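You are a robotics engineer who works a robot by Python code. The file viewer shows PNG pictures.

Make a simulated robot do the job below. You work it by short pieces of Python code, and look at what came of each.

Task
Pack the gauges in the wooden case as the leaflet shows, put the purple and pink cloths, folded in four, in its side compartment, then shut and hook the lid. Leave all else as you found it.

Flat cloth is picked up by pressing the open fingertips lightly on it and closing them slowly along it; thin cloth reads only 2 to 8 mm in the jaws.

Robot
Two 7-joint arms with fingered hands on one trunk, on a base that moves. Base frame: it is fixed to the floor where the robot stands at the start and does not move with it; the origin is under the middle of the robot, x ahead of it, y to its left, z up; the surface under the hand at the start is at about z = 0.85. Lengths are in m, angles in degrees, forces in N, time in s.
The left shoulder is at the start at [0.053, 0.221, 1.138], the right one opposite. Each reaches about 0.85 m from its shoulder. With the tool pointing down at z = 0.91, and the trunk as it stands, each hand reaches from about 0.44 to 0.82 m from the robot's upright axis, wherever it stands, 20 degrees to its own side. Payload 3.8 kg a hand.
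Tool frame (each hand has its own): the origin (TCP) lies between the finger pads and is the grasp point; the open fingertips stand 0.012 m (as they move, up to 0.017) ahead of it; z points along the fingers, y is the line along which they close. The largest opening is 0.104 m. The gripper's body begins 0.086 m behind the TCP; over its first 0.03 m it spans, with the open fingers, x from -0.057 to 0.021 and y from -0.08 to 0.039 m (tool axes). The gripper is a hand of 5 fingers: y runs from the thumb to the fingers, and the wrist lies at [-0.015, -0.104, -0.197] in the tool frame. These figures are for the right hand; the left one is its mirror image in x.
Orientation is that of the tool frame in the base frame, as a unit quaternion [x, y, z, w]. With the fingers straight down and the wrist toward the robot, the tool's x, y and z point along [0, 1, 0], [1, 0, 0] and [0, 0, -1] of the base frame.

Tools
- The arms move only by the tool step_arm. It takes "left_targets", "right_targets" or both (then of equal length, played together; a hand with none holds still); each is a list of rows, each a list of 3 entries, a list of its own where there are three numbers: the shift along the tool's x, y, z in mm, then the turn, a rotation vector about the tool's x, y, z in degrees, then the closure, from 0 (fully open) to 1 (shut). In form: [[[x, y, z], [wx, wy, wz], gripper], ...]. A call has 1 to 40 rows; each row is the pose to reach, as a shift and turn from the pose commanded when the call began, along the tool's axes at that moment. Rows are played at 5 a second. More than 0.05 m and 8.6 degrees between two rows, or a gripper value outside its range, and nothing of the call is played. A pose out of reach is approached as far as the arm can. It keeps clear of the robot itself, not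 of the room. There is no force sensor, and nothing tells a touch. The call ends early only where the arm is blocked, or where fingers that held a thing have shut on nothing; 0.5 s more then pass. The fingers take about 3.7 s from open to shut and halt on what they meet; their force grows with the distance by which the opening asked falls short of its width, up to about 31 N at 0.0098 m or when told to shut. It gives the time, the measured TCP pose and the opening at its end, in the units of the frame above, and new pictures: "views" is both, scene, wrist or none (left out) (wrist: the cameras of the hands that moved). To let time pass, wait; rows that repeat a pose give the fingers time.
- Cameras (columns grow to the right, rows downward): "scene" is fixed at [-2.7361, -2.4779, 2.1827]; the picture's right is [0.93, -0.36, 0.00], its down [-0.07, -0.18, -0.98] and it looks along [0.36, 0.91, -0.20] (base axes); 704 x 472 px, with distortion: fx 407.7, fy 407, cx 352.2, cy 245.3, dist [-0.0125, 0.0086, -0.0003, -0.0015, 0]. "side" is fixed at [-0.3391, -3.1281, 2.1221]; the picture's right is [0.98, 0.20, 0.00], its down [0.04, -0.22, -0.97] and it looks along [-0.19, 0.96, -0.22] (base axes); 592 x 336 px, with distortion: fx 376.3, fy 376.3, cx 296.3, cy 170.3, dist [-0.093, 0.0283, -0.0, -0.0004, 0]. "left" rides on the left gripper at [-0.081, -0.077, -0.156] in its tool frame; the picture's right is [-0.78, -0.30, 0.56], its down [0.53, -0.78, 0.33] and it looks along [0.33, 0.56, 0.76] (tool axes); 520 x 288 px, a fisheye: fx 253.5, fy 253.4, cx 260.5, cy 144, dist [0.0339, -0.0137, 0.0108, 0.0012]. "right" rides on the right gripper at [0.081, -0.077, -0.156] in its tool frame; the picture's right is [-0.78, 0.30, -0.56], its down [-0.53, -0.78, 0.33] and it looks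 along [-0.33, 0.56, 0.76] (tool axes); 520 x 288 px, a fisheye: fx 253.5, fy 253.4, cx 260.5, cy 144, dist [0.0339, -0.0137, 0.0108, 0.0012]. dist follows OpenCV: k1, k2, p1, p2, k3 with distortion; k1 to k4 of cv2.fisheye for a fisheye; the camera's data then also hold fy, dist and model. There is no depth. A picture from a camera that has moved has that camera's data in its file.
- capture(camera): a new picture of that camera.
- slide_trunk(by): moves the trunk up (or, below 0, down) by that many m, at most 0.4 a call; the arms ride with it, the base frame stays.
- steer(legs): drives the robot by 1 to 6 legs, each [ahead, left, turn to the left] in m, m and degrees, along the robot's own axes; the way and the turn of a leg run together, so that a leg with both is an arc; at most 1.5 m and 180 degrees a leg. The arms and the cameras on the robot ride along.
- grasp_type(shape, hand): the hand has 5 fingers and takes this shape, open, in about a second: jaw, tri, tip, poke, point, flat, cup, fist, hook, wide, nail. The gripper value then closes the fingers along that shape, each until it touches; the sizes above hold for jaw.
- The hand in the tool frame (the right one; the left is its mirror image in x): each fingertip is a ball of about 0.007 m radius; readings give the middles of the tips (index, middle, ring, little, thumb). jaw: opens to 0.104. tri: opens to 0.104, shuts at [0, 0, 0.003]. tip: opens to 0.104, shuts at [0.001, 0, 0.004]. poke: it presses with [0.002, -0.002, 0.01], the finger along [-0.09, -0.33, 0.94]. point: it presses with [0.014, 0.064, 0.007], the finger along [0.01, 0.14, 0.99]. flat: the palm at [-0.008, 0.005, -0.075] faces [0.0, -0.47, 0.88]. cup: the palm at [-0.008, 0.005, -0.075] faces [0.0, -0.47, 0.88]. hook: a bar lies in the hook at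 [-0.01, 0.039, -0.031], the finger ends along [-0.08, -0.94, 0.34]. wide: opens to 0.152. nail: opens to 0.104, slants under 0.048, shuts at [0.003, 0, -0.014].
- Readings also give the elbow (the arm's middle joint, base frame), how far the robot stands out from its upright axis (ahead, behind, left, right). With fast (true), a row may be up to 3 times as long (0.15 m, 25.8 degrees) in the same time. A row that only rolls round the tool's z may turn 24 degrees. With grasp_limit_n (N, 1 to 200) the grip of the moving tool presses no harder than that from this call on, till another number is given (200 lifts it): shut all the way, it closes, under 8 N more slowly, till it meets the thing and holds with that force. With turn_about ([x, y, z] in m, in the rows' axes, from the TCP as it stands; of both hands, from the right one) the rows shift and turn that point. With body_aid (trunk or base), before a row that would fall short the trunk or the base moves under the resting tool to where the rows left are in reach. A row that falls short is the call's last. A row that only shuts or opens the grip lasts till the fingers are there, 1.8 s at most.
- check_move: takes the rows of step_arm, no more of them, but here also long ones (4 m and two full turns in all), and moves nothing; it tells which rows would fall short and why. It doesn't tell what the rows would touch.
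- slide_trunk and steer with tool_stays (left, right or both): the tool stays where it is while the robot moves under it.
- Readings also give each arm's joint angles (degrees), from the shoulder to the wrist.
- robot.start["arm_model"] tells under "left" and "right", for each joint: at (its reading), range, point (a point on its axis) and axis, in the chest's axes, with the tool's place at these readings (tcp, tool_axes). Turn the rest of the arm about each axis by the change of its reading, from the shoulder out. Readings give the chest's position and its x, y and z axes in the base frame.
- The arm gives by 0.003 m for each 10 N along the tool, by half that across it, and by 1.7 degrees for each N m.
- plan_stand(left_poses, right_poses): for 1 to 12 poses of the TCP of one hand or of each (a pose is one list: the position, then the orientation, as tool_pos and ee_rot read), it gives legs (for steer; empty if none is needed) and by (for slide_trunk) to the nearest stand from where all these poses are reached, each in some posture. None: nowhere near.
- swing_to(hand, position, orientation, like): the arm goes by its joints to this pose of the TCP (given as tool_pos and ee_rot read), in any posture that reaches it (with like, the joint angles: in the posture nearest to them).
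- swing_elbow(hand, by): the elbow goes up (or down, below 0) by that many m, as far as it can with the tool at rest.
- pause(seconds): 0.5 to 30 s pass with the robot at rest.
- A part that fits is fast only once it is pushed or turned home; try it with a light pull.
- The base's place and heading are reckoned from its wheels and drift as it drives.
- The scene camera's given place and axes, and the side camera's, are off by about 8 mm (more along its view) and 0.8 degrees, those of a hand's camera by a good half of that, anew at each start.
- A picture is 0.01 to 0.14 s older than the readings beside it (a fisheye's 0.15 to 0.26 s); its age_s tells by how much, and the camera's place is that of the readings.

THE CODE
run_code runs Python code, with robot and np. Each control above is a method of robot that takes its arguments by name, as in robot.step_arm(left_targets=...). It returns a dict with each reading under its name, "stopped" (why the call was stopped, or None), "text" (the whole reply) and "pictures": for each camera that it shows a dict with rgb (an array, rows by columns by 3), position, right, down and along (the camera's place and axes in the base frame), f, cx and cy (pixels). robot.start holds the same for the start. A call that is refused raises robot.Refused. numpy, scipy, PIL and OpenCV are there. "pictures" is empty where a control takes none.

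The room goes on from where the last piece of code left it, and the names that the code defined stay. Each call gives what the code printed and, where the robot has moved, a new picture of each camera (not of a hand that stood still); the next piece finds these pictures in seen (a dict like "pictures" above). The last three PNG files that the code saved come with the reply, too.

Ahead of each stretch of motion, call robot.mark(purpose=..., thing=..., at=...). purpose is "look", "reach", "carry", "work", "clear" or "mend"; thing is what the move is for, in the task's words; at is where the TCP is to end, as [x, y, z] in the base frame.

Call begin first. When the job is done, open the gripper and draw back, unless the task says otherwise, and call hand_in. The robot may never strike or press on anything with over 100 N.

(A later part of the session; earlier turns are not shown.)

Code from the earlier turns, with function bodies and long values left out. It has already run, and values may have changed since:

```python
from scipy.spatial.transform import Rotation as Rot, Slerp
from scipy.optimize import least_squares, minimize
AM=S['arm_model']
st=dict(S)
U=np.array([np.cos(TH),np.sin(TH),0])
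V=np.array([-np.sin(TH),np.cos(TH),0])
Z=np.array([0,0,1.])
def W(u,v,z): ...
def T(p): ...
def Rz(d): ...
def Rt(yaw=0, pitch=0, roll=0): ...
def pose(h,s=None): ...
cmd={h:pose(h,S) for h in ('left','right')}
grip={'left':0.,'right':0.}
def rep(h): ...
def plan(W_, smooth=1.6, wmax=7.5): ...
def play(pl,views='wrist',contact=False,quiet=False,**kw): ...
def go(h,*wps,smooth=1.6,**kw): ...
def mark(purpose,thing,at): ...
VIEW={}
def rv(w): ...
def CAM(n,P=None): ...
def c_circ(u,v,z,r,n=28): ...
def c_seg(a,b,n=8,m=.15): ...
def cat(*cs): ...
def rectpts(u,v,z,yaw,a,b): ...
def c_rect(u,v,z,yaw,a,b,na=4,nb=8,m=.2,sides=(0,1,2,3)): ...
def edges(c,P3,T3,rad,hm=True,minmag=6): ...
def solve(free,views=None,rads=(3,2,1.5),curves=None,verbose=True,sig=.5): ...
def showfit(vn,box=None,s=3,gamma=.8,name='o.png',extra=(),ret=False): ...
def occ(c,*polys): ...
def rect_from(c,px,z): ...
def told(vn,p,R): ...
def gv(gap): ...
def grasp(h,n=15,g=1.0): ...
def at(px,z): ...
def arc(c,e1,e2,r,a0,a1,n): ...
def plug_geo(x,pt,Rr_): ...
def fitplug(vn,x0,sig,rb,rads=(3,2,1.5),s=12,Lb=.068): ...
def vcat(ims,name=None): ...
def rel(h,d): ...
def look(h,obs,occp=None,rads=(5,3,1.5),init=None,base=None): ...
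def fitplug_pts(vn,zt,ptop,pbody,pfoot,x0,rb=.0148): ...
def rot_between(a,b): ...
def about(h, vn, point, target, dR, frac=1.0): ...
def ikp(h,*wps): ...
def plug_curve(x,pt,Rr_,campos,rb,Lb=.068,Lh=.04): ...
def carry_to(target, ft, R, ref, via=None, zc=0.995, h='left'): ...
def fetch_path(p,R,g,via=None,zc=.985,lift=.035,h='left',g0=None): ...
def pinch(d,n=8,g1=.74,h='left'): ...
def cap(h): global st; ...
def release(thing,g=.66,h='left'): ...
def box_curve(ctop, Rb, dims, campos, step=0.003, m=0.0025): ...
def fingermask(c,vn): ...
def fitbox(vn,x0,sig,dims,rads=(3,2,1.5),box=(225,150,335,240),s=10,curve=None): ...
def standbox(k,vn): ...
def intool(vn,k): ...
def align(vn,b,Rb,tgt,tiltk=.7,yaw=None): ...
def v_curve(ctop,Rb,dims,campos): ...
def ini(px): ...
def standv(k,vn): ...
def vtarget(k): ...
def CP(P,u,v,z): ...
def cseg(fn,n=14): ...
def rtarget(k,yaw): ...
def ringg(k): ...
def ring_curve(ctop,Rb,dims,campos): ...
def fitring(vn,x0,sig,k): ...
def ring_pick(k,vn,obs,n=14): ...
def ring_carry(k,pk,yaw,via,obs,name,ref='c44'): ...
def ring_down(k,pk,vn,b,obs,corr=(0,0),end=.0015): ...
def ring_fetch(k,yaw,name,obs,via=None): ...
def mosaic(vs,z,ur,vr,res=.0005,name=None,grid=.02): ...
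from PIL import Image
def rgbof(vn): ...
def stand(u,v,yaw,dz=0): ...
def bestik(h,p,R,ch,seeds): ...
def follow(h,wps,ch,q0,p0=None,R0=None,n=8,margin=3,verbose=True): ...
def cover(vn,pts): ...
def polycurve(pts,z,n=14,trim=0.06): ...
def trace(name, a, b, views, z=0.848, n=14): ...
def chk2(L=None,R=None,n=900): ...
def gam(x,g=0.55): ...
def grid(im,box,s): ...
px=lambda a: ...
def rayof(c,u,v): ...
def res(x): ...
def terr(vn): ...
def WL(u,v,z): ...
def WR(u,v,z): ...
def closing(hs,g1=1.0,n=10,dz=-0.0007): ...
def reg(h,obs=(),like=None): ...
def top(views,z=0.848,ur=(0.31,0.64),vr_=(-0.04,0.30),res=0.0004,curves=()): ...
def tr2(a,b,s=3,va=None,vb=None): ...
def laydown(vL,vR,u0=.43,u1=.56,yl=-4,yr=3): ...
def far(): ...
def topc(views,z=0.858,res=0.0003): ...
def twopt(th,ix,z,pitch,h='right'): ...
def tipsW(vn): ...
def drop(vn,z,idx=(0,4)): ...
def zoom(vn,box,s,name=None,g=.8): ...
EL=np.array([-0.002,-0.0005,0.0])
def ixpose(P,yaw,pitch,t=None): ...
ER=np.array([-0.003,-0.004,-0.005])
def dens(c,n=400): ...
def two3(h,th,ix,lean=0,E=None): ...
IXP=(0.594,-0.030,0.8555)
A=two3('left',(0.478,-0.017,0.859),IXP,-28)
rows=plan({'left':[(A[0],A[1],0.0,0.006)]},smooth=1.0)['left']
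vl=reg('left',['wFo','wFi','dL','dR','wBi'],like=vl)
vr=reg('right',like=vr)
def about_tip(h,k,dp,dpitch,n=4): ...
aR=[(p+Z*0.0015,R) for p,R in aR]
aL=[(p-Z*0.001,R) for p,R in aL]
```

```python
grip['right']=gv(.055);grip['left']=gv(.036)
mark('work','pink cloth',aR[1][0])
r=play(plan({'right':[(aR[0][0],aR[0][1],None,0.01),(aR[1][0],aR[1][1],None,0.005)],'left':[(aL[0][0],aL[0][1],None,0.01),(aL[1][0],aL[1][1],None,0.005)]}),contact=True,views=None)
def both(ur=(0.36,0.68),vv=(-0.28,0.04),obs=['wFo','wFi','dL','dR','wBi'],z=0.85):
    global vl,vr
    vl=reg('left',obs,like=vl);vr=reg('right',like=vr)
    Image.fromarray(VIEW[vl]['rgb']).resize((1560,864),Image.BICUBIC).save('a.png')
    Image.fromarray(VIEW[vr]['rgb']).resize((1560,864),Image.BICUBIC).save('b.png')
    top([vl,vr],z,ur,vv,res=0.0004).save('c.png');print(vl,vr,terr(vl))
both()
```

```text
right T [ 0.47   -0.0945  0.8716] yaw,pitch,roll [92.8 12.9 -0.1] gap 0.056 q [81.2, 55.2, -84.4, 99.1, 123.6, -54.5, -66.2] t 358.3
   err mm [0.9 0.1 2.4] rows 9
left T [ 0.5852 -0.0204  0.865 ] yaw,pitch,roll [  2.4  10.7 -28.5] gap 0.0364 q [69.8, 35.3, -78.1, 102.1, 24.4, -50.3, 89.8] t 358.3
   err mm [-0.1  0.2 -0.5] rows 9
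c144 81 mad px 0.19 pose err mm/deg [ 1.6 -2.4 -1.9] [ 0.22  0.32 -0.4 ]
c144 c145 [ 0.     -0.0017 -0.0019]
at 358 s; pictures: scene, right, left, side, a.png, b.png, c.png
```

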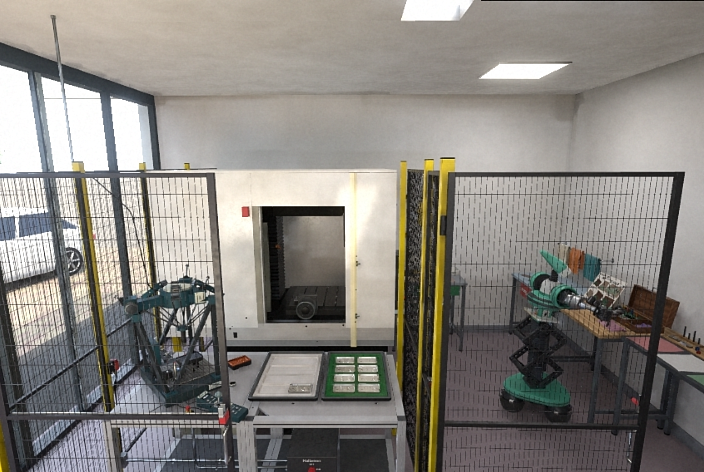

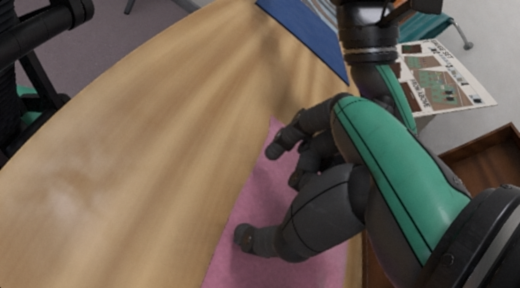

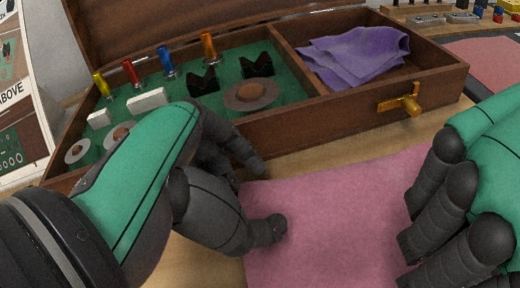

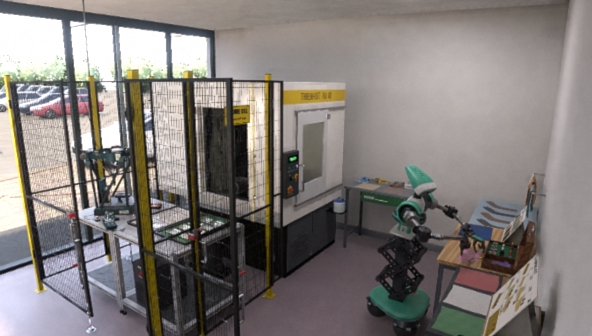

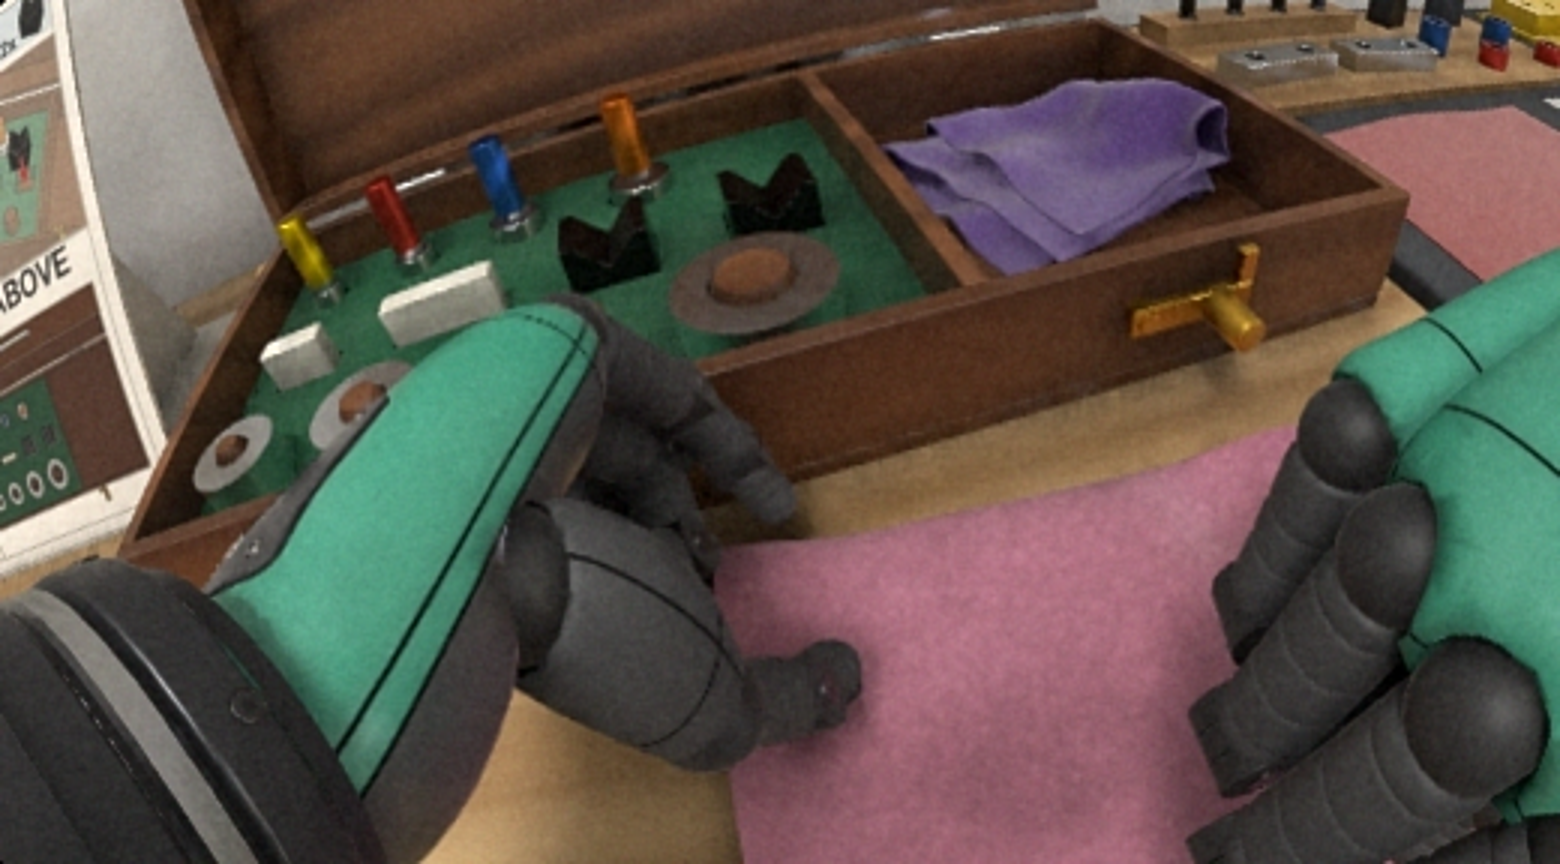

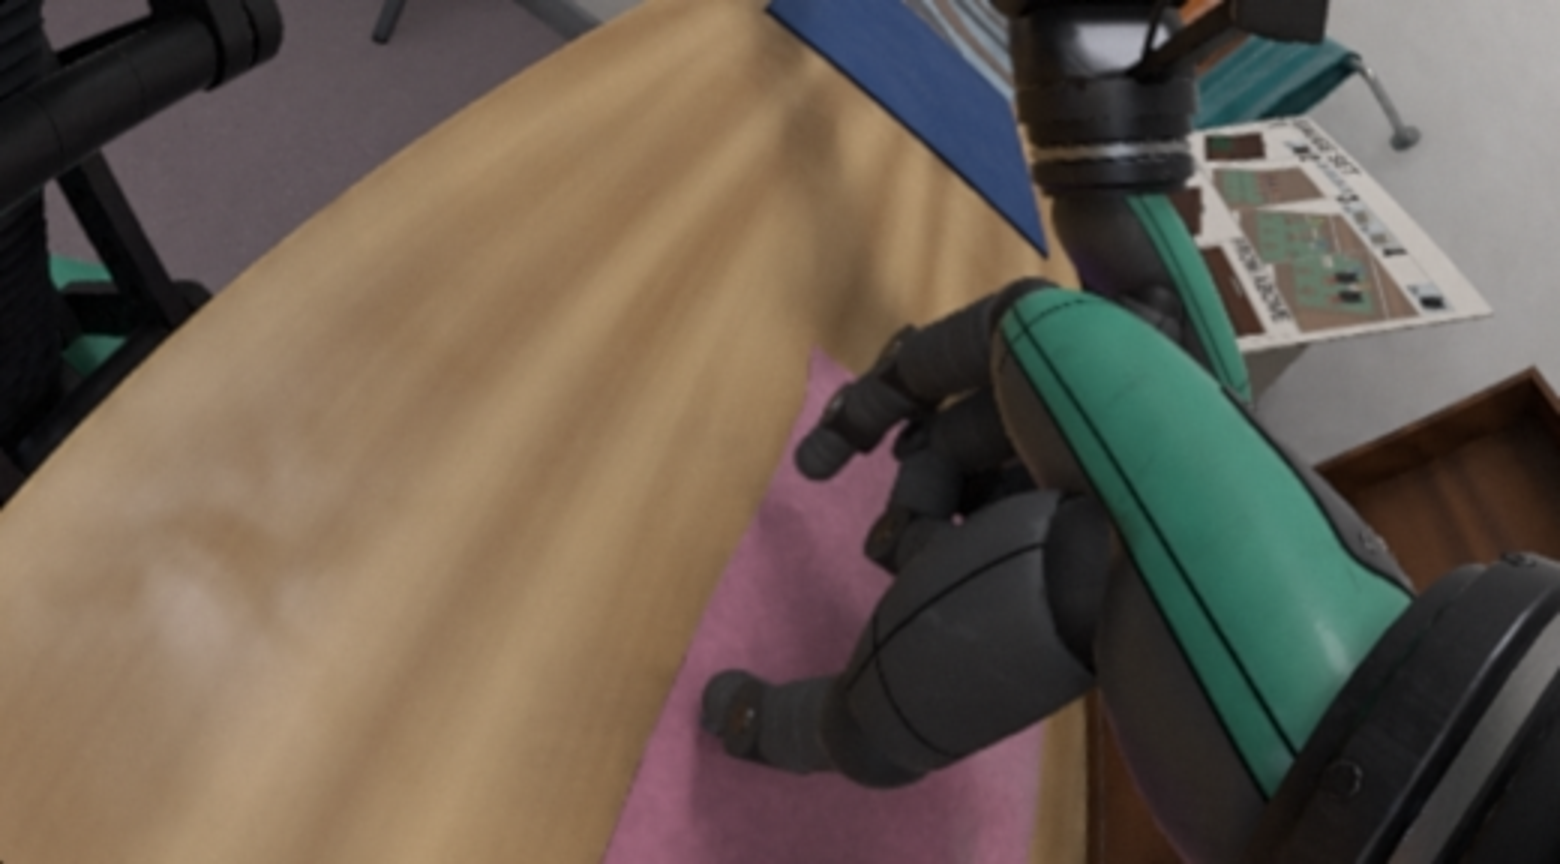

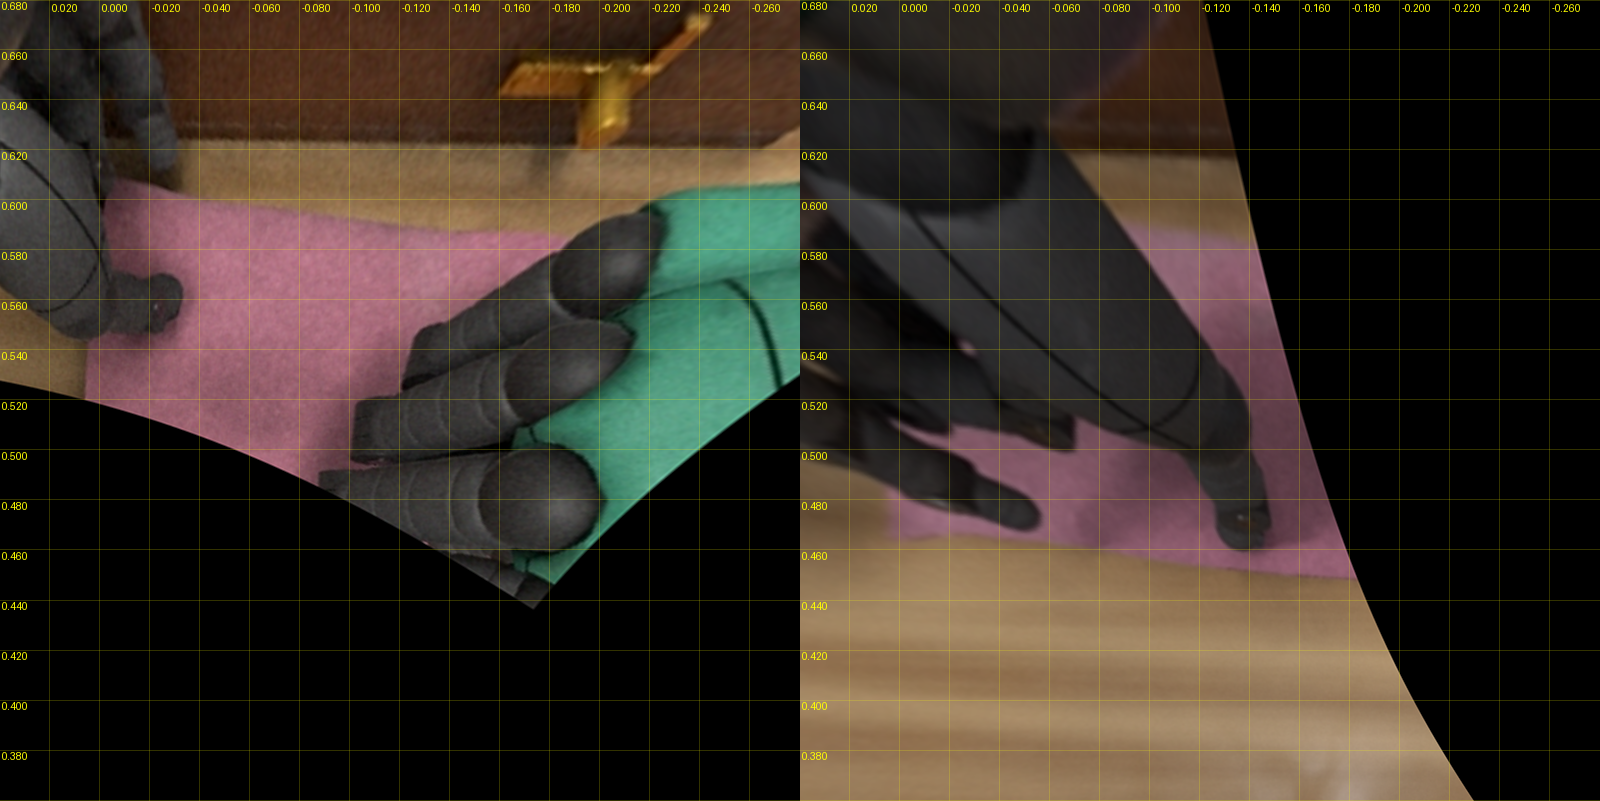

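```python
VHOOK5=vl
pL,RL_=cmd['left'];pR,RR_=cmd['right']
OBSL=(W(0.50,0.075,1.0),Rt(-25,8,-8))
P2=WR(0.520,-0.124,0.885)
chk2(L=[(pL+Z*.03-U*.01,RL_),OBSL],R=[(pR+Z*.015,RR_),(P2,Rt(86,-0.2))])
mark('reach','pink cloth',P2)
r=play(plan({'left':[(pL+Z*.03-U*.012,RL_,None,0.015),(OBSL[0],OBSL[1],None,0.035)],'right':[(pR+Z*.018,RR_,None,0.012),(P2,Rt(86,-0.2),gv(.064),0.025)]}),views=None)
both(vv=(-0.29,0.03))
```

```text
every row is in reach
--
left T [0.4995 0.0753 0.9995] yaw,pitch,roll [-25.    8.2  -8.2] gap 0.0362 q [90.6, 57.3, -75.2, 122.9, 65.6, -60.2, 47.2] t 360.5
   err mm [-0.5  0.3 -0.5] rows 9
right T [ 0.5235 -0.1198  0.8923] yaw,pitch,roll [86.4 -0.5  0.1] gap 0.0655 q [91.4, 48.4, -88.6, 90.3, 113.5, -61.5, -52.5] t 360.5
   err mm [0.5 0.2 2.3] rows 9
c146 54 mad px 0.16 pose err mm/deg [ 1.2 -1.6 -1.9] [ 0.16  0.25 -0.28]
c146 c147 [-0.0004 -0.001  -0.0019]
at 361 s; pictures: scene, right, left, side, a.png, b.png, c.png
```

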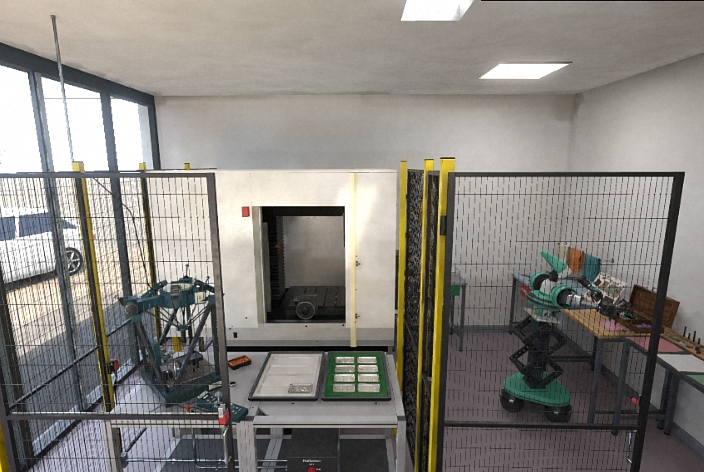

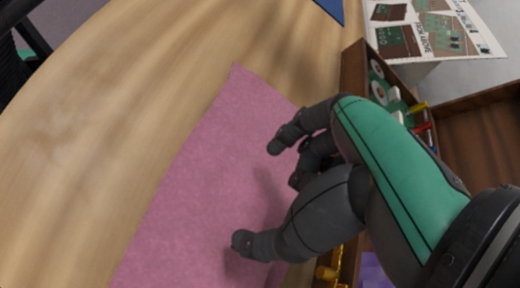

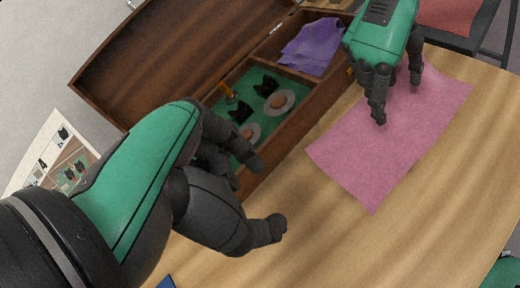

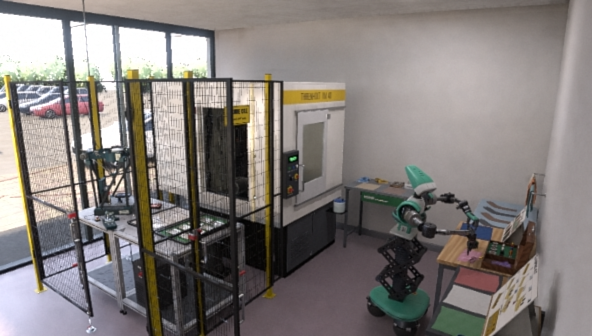

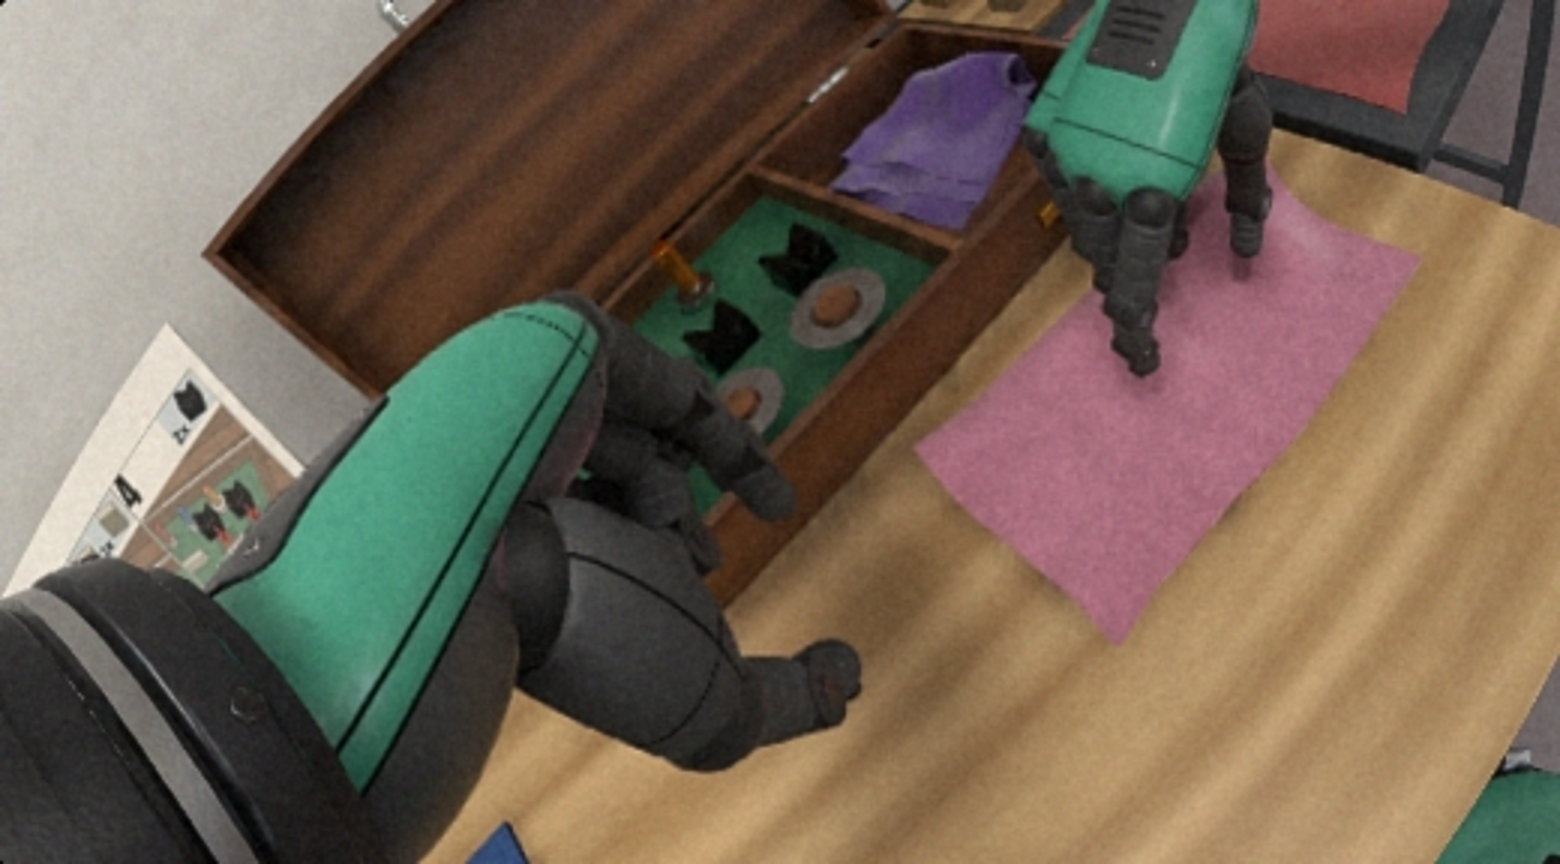

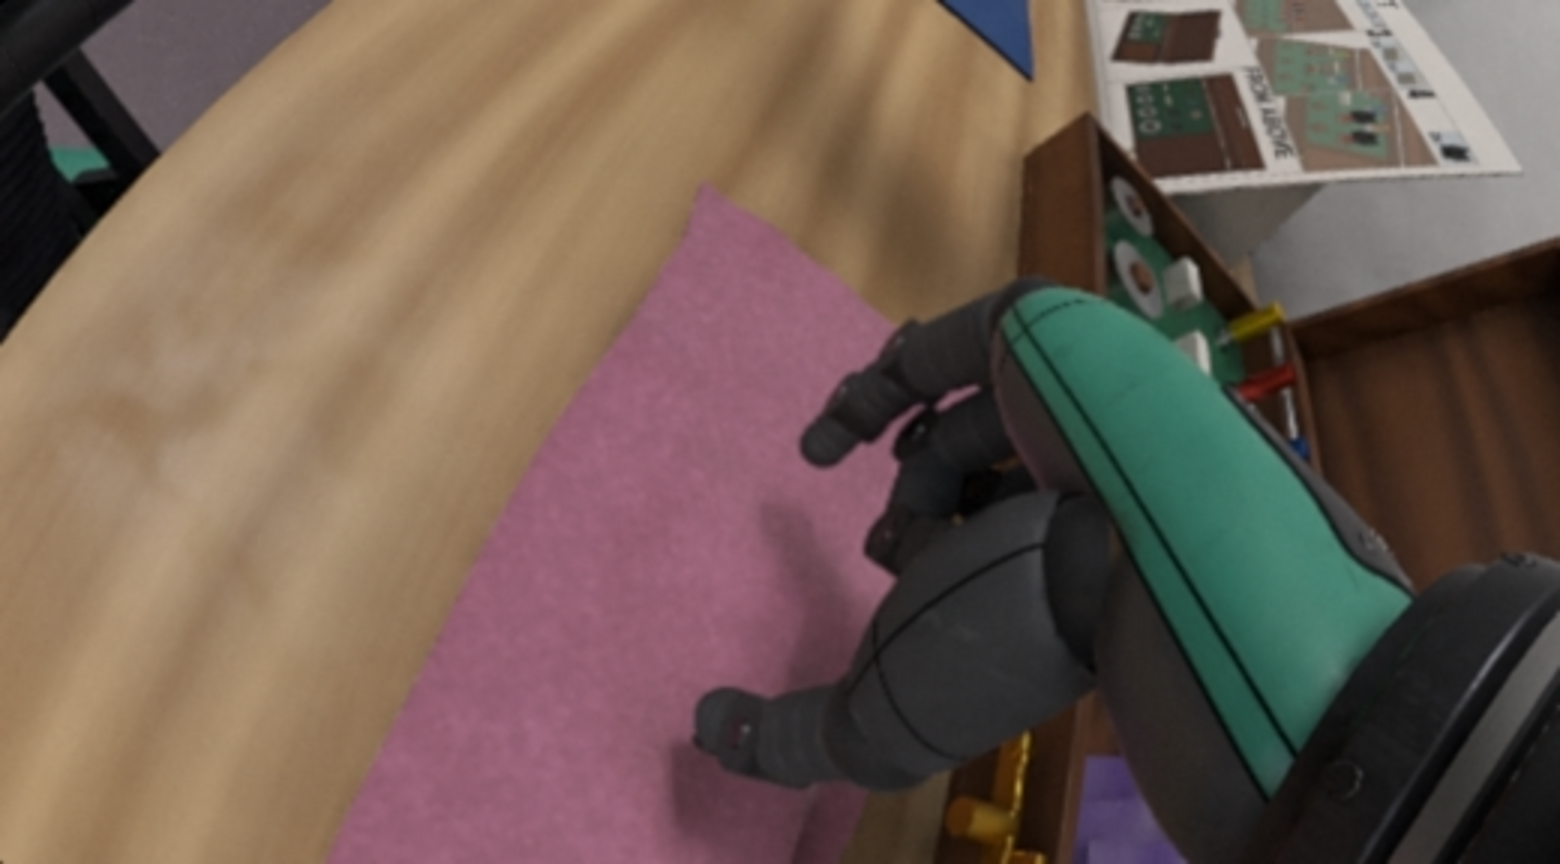

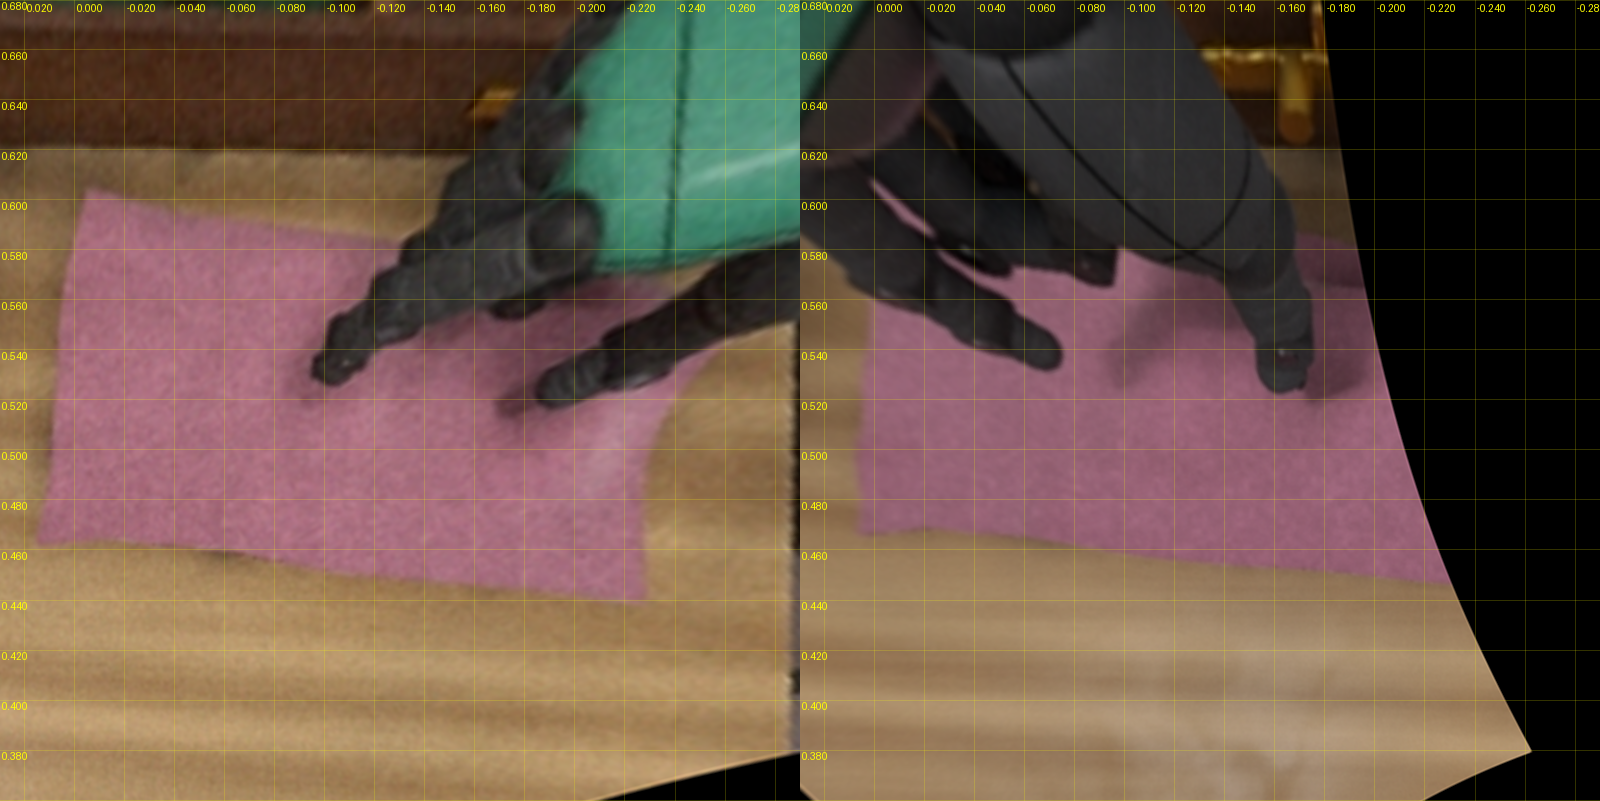

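```python
print(tipsW(vr)[[0,4]],terr(vr))
c=tipsW(vr)[[0,4]].mean(0);tp_=T(pose('right')[0]);off=tp_-c
P=W(0.527+off[0],-0.1215+off[1],0.8605);R=Rt(85.5,-0.2);print(T(P))
mark('reach','pink cloth',P)
r=go('right',(P+Z*0.01,R,None,0.01),(P,R,None,0.004),contact=True,views=None)
```

```text
[[ 0.5228 -0.0868  0.8824]
 [ 0.5159 -0.1669  0.8822]] [-0.0038 -0.0063 -0.0066]
[ 0.5311 -0.1144  0.8605]
right T [ 0.5314 -0.1133  0.8634] yaw,pitch,roll [85.3 -0.  -0.5] gap 0.0659 q [89.2, 46.4, -90.4, 87.7, 113.0, -57.5, -54.1] t 362.1
   err mm [0.3 1.2 2.9] rows 7
at 362 s; pictures: scene, right, side
```

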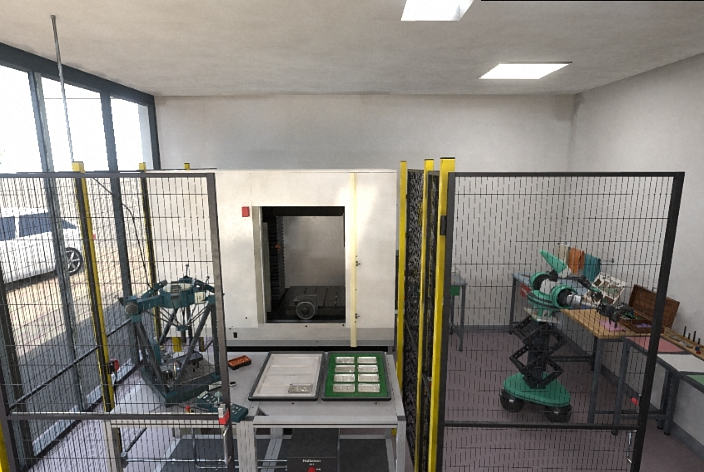

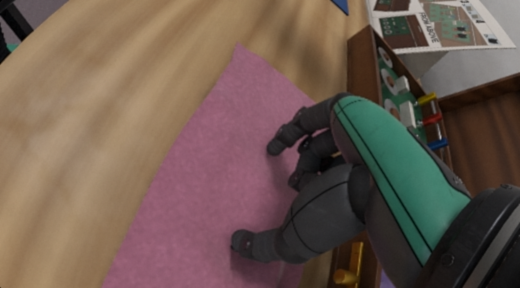

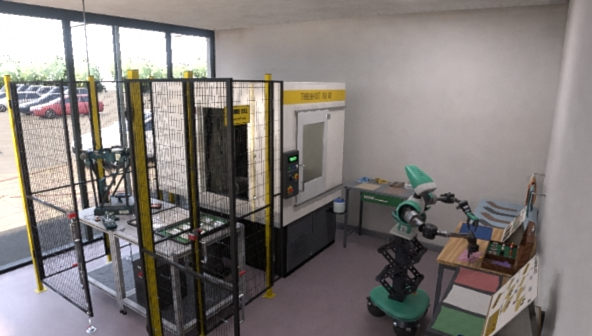

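```python
mark('work','pink cloth',P)
r=play({'right':[(P,R,1.0),(P,R,1.0),(P,R,1.0)]},contact=True,views=None,grasp_limit_n=12)
both(vv=(-0.29,0.03))
```

```text
right T [ 0.5316 -0.1142  0.8634] yaw,pitch,roll [85.3 -0.  -0.5] gap 0.0 q [89.2, 46.4, -90.3, 87.7, 113.0, -57.6, -54.2] t 365.6
   err mm [0.5 0.3 2.9] rows 3
c148 69 mad px 0.27 pose err mm/deg [ 3.9 -1.6 -1.4] [ 0.27  0.35 -0.34]
c148 c149 [ 0.0023 -0.001  -0.0014]
at 366 s; pictures: scene, right, side, a.png, b.png, c.png
```

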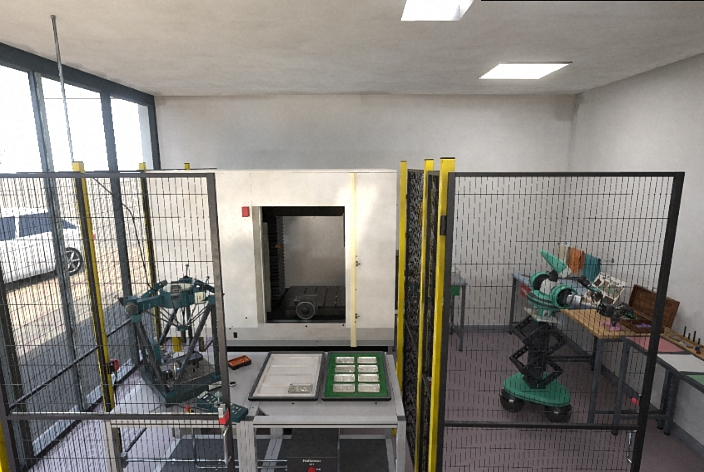

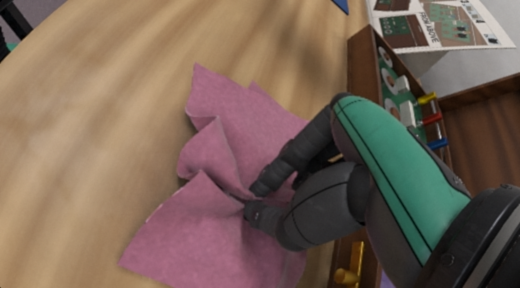

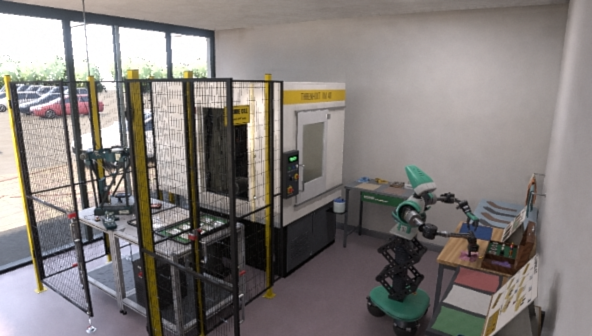

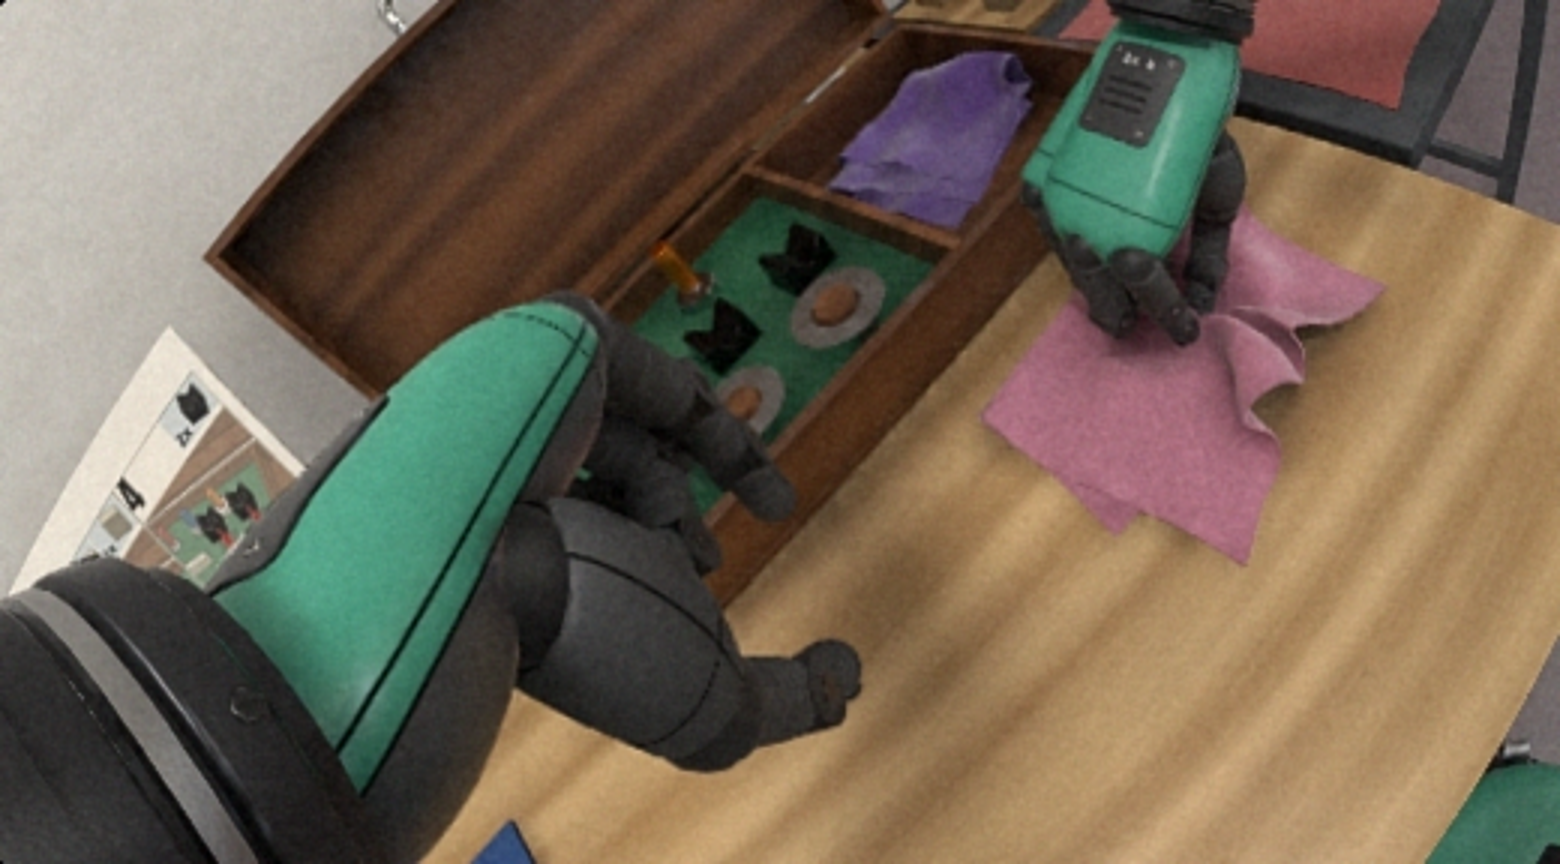

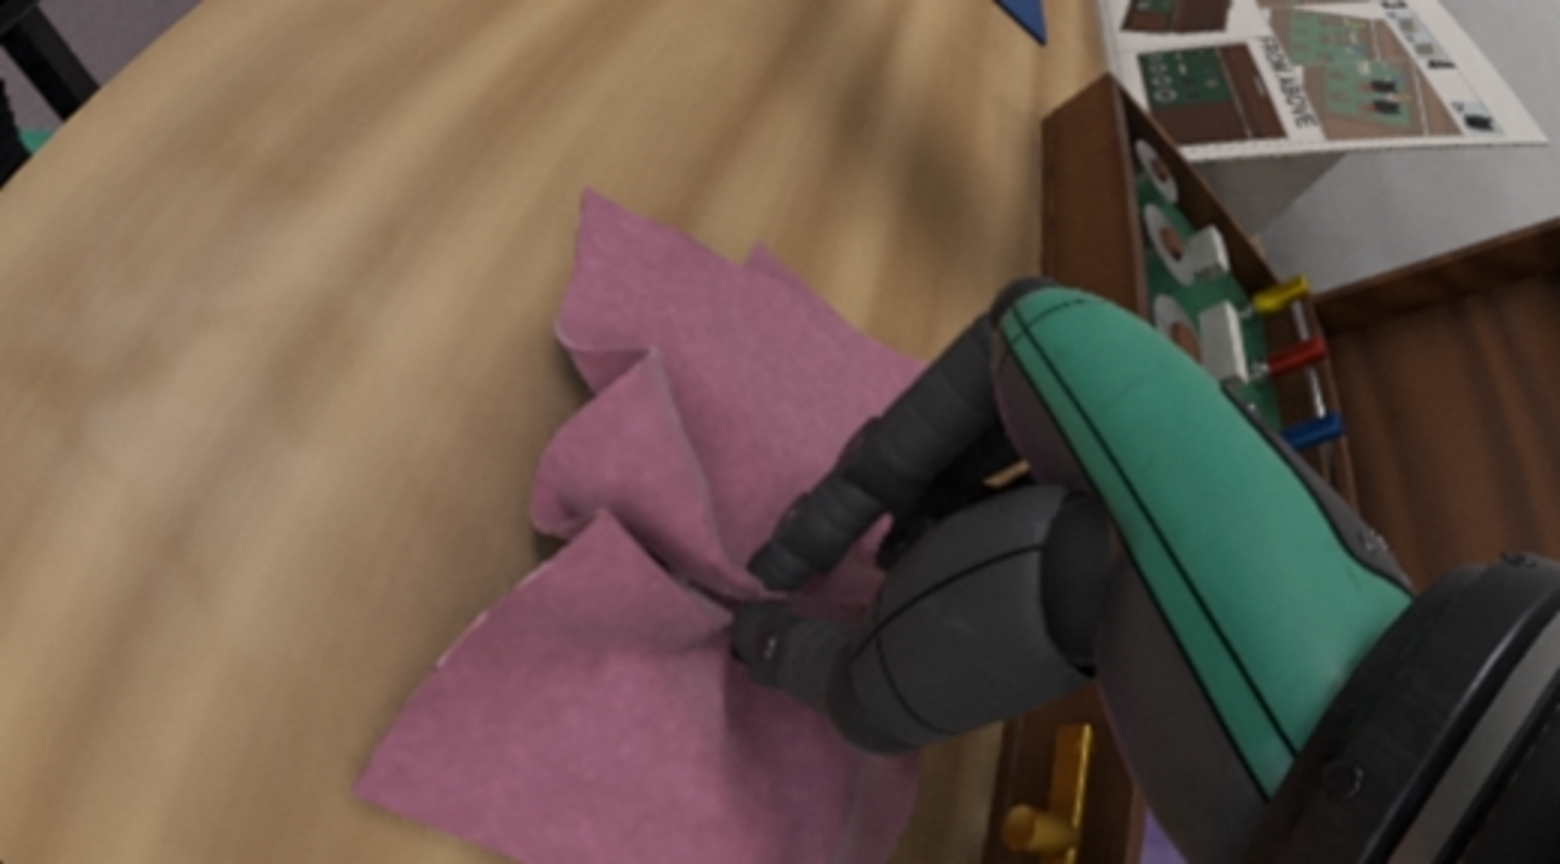

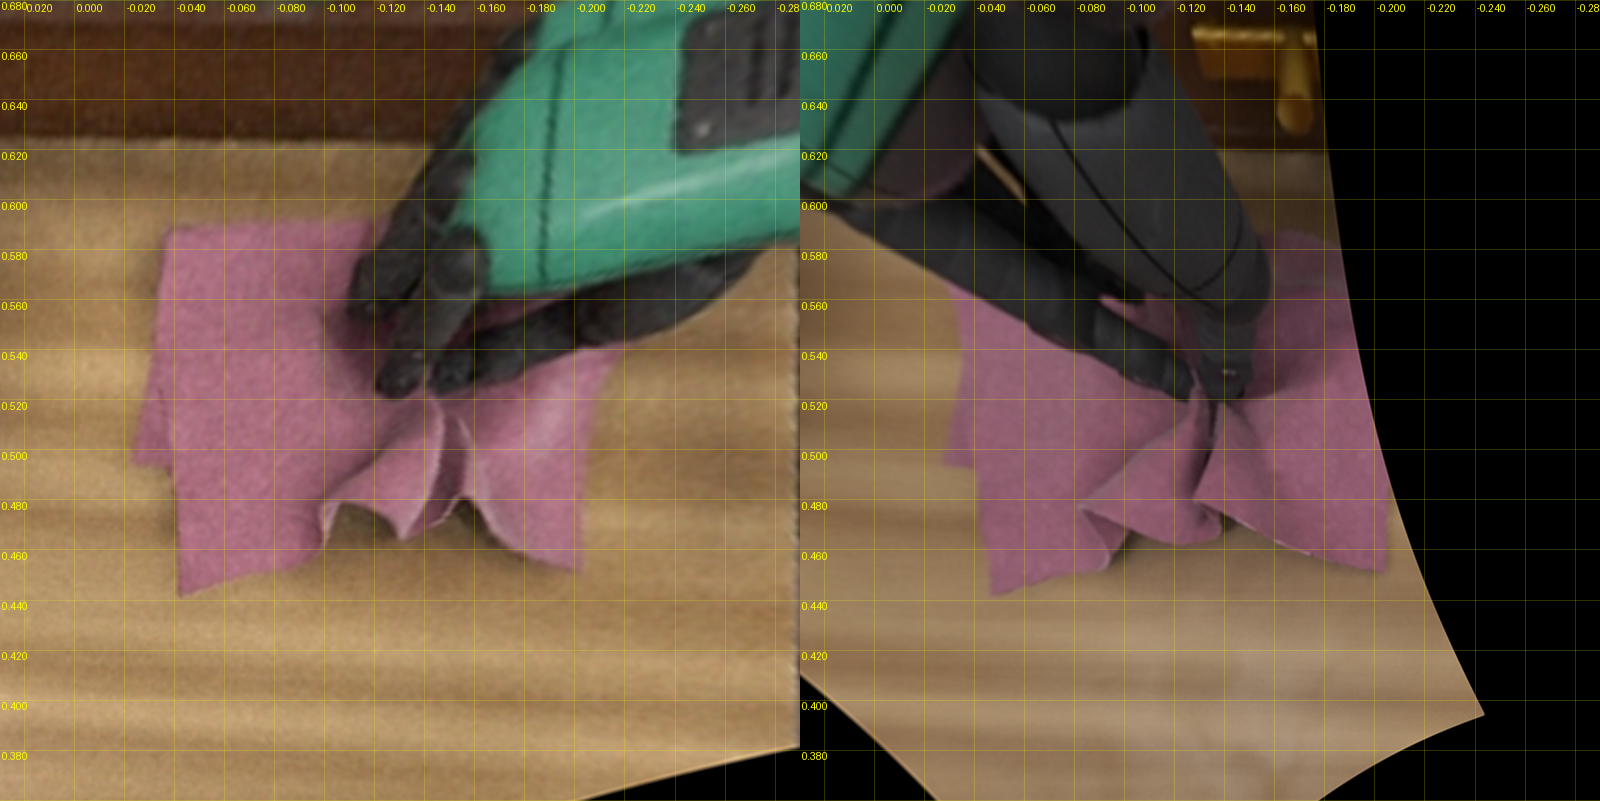

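```python
def thumbpose(h,th,yaw,rise,L=0.066,lean=20):
    th=np.array(th,float);hz=np.sqrt(L*L-rise*rise)
    ix=th+[hz*np.cos(np.radians(yaw)),hz*np.sin(np.radians(yaw)),rise]
    return two3(h,th,ix,lean*(1 if h=='right' else -1))
L1=thumbpose('left',(0.452,-0.062,0.852),-3,0.012);L2=thumbpose('left',(0.425,-0.016,0.852),-3,0.012)
R1=thumbpose('right',(0.461,-0.182,0.852),3,0.012);R2=thumbpose('right',(0.425,-0.228,0.852),3,0.012)
chk2(L=[cmd['left'],(L1[0]+Z*.05+V*.03,L1[1]),L1[:2],L2[:2]],R=[(P+Z*.04,R),(R1[0]+Z*.05-V*.01,R1[1]),R1[:2],R2[:2]],n=1500)
ikp('left',(L1[0]+Z*.05+V*.03,L1[1]),L1[:2],L2[:2]);ikp('right',(P+Z*.04,R),(R1[0]+Z*.05-V*.01,R1[1]),R1[:2],R2[:2])
print([ (j['range']) for j in AM['left']['joints']] if 'joints' in AM['left'] else AM['left'])
```

```text
every row is in reach
--
rows 8 worst 0.0 q [ 69.  42. -85. 126.  16. -67.  96.]
rows 17 worst 0.0 q [ 80.  89. -95. 131.  37. -27.  72.]
{'at': [112.85, 19.55, -78.05, 99.71, 70.0, -97.17, 76.64], 'range': [[-66.0, 170.0], [-23.0, 147.0], [-147.0, 147.0], [2.0, 144.0], [-164.0, 164.0], [-115.0, 115.0], [-172.0, 172.0]], 'point': [[0.0397, 0.1522, 0.0002], [0.0397, 0.2212, 0.0002], [0.1158, 0.2506, 0.0323], [0.2998, 0.2917, 0.1165], [0.3338, 0.1956, 0.1552], [0.3497, -0.0197, 0.2114], [0.3887, -0.0198, 0.1726]], 'axis': [[0.0, -1.0, 0.0001], [-0.3886, 0.0001, 0.9214], [-0.8683, -0.3347, -0.3661], [0.444, -0.1953, -0.8745], [-0.0716, 0.9651, -0.2518], [-0.6874, -0.2307, -0.6886], [-0.7081, 0.0024, 0.7061]], 'slides': [False, False, False, False, False, False, False], 'tcp': [0.4808, -0.0352, 0.0308], 'tool_axes': [[0.0019, 1.0, -0.0015], [0.9901, -0.0017, 0.1406], [0.1406, -0.0017, -0.9901]]}
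at 366 s; pictures: scene, side
```

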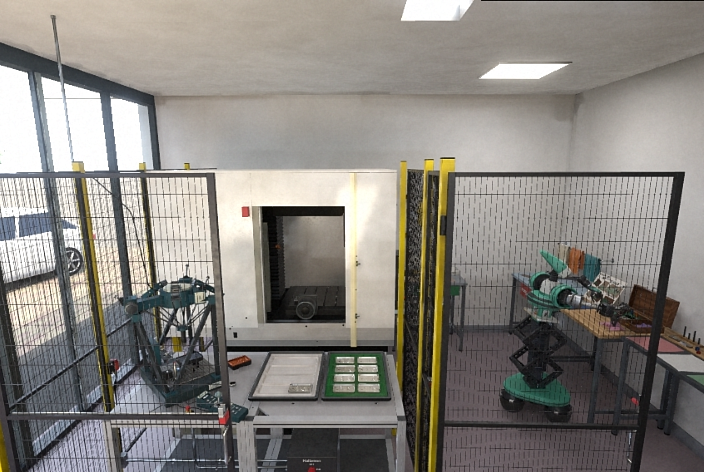

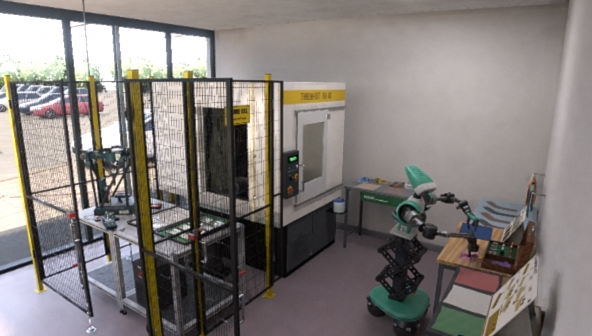

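```python
mark('mend','pink cloth',R1[0])
r=play({'right':[(P+Z*0.007,R,1.0),(P+Z*0.007,R,gv(.05))]},contact=True,views=None,quiet=True)
r=play(plan({'left':[(cmd['left'][0],cmd['left'][1],None,0.03),(L1[0]+Z*.04+V*.012,L1[1],L1[2],0.03)],'right':[(P+Z*.05,R,None,0.02),(R1[0]+Z*.04-V*.012,R1[1],R1[2],0.03)]}),contact=True,views=None)
both(vv=(-0.29,0.03))
print(tipsW(vl)[[0,4]],tipsW(vr)[[0,4]])
```

```text
left T [ 0.4871 -0.0498  0.9014] yaw,pitch,roll [ -2.7  11.1 -20. ] gap 0.0518 q [76.0, 34.5, -83.1, 120.7, 24.2, -70.6, 93.4] t 370.4
   err mm [0.6 0.1 0. ] rows 15
right T [ 0.4967 -0.1886  0.907 ] yaw,pitch,roll [ 3.4 11.7 20.5] gap 0.0517 q [86.0, 80.5, -91.8, 128.7, 44.6, -36.0, 71.1] t 370.4
   err mm [0.2 0.9 0.6] rows 15
c150 72 mad px 0.19 pose err mm/deg [ 4.1 -1.1 -1.3] [ 0.25  0.35 -0.28]
c150 c151 [ 0.0026 -0.0005 -0.0013]
[[ 0.5238 -0.0538  0.9028]
 [ 0.4565 -0.0502  0.8912]] [[ 0.5259 -0.1925  0.9027]
 [ 0.4598 -0.1945  0.891 ]]
at 370 s; pictures: scene, right, left, side, a.png, b.png, c.png
```

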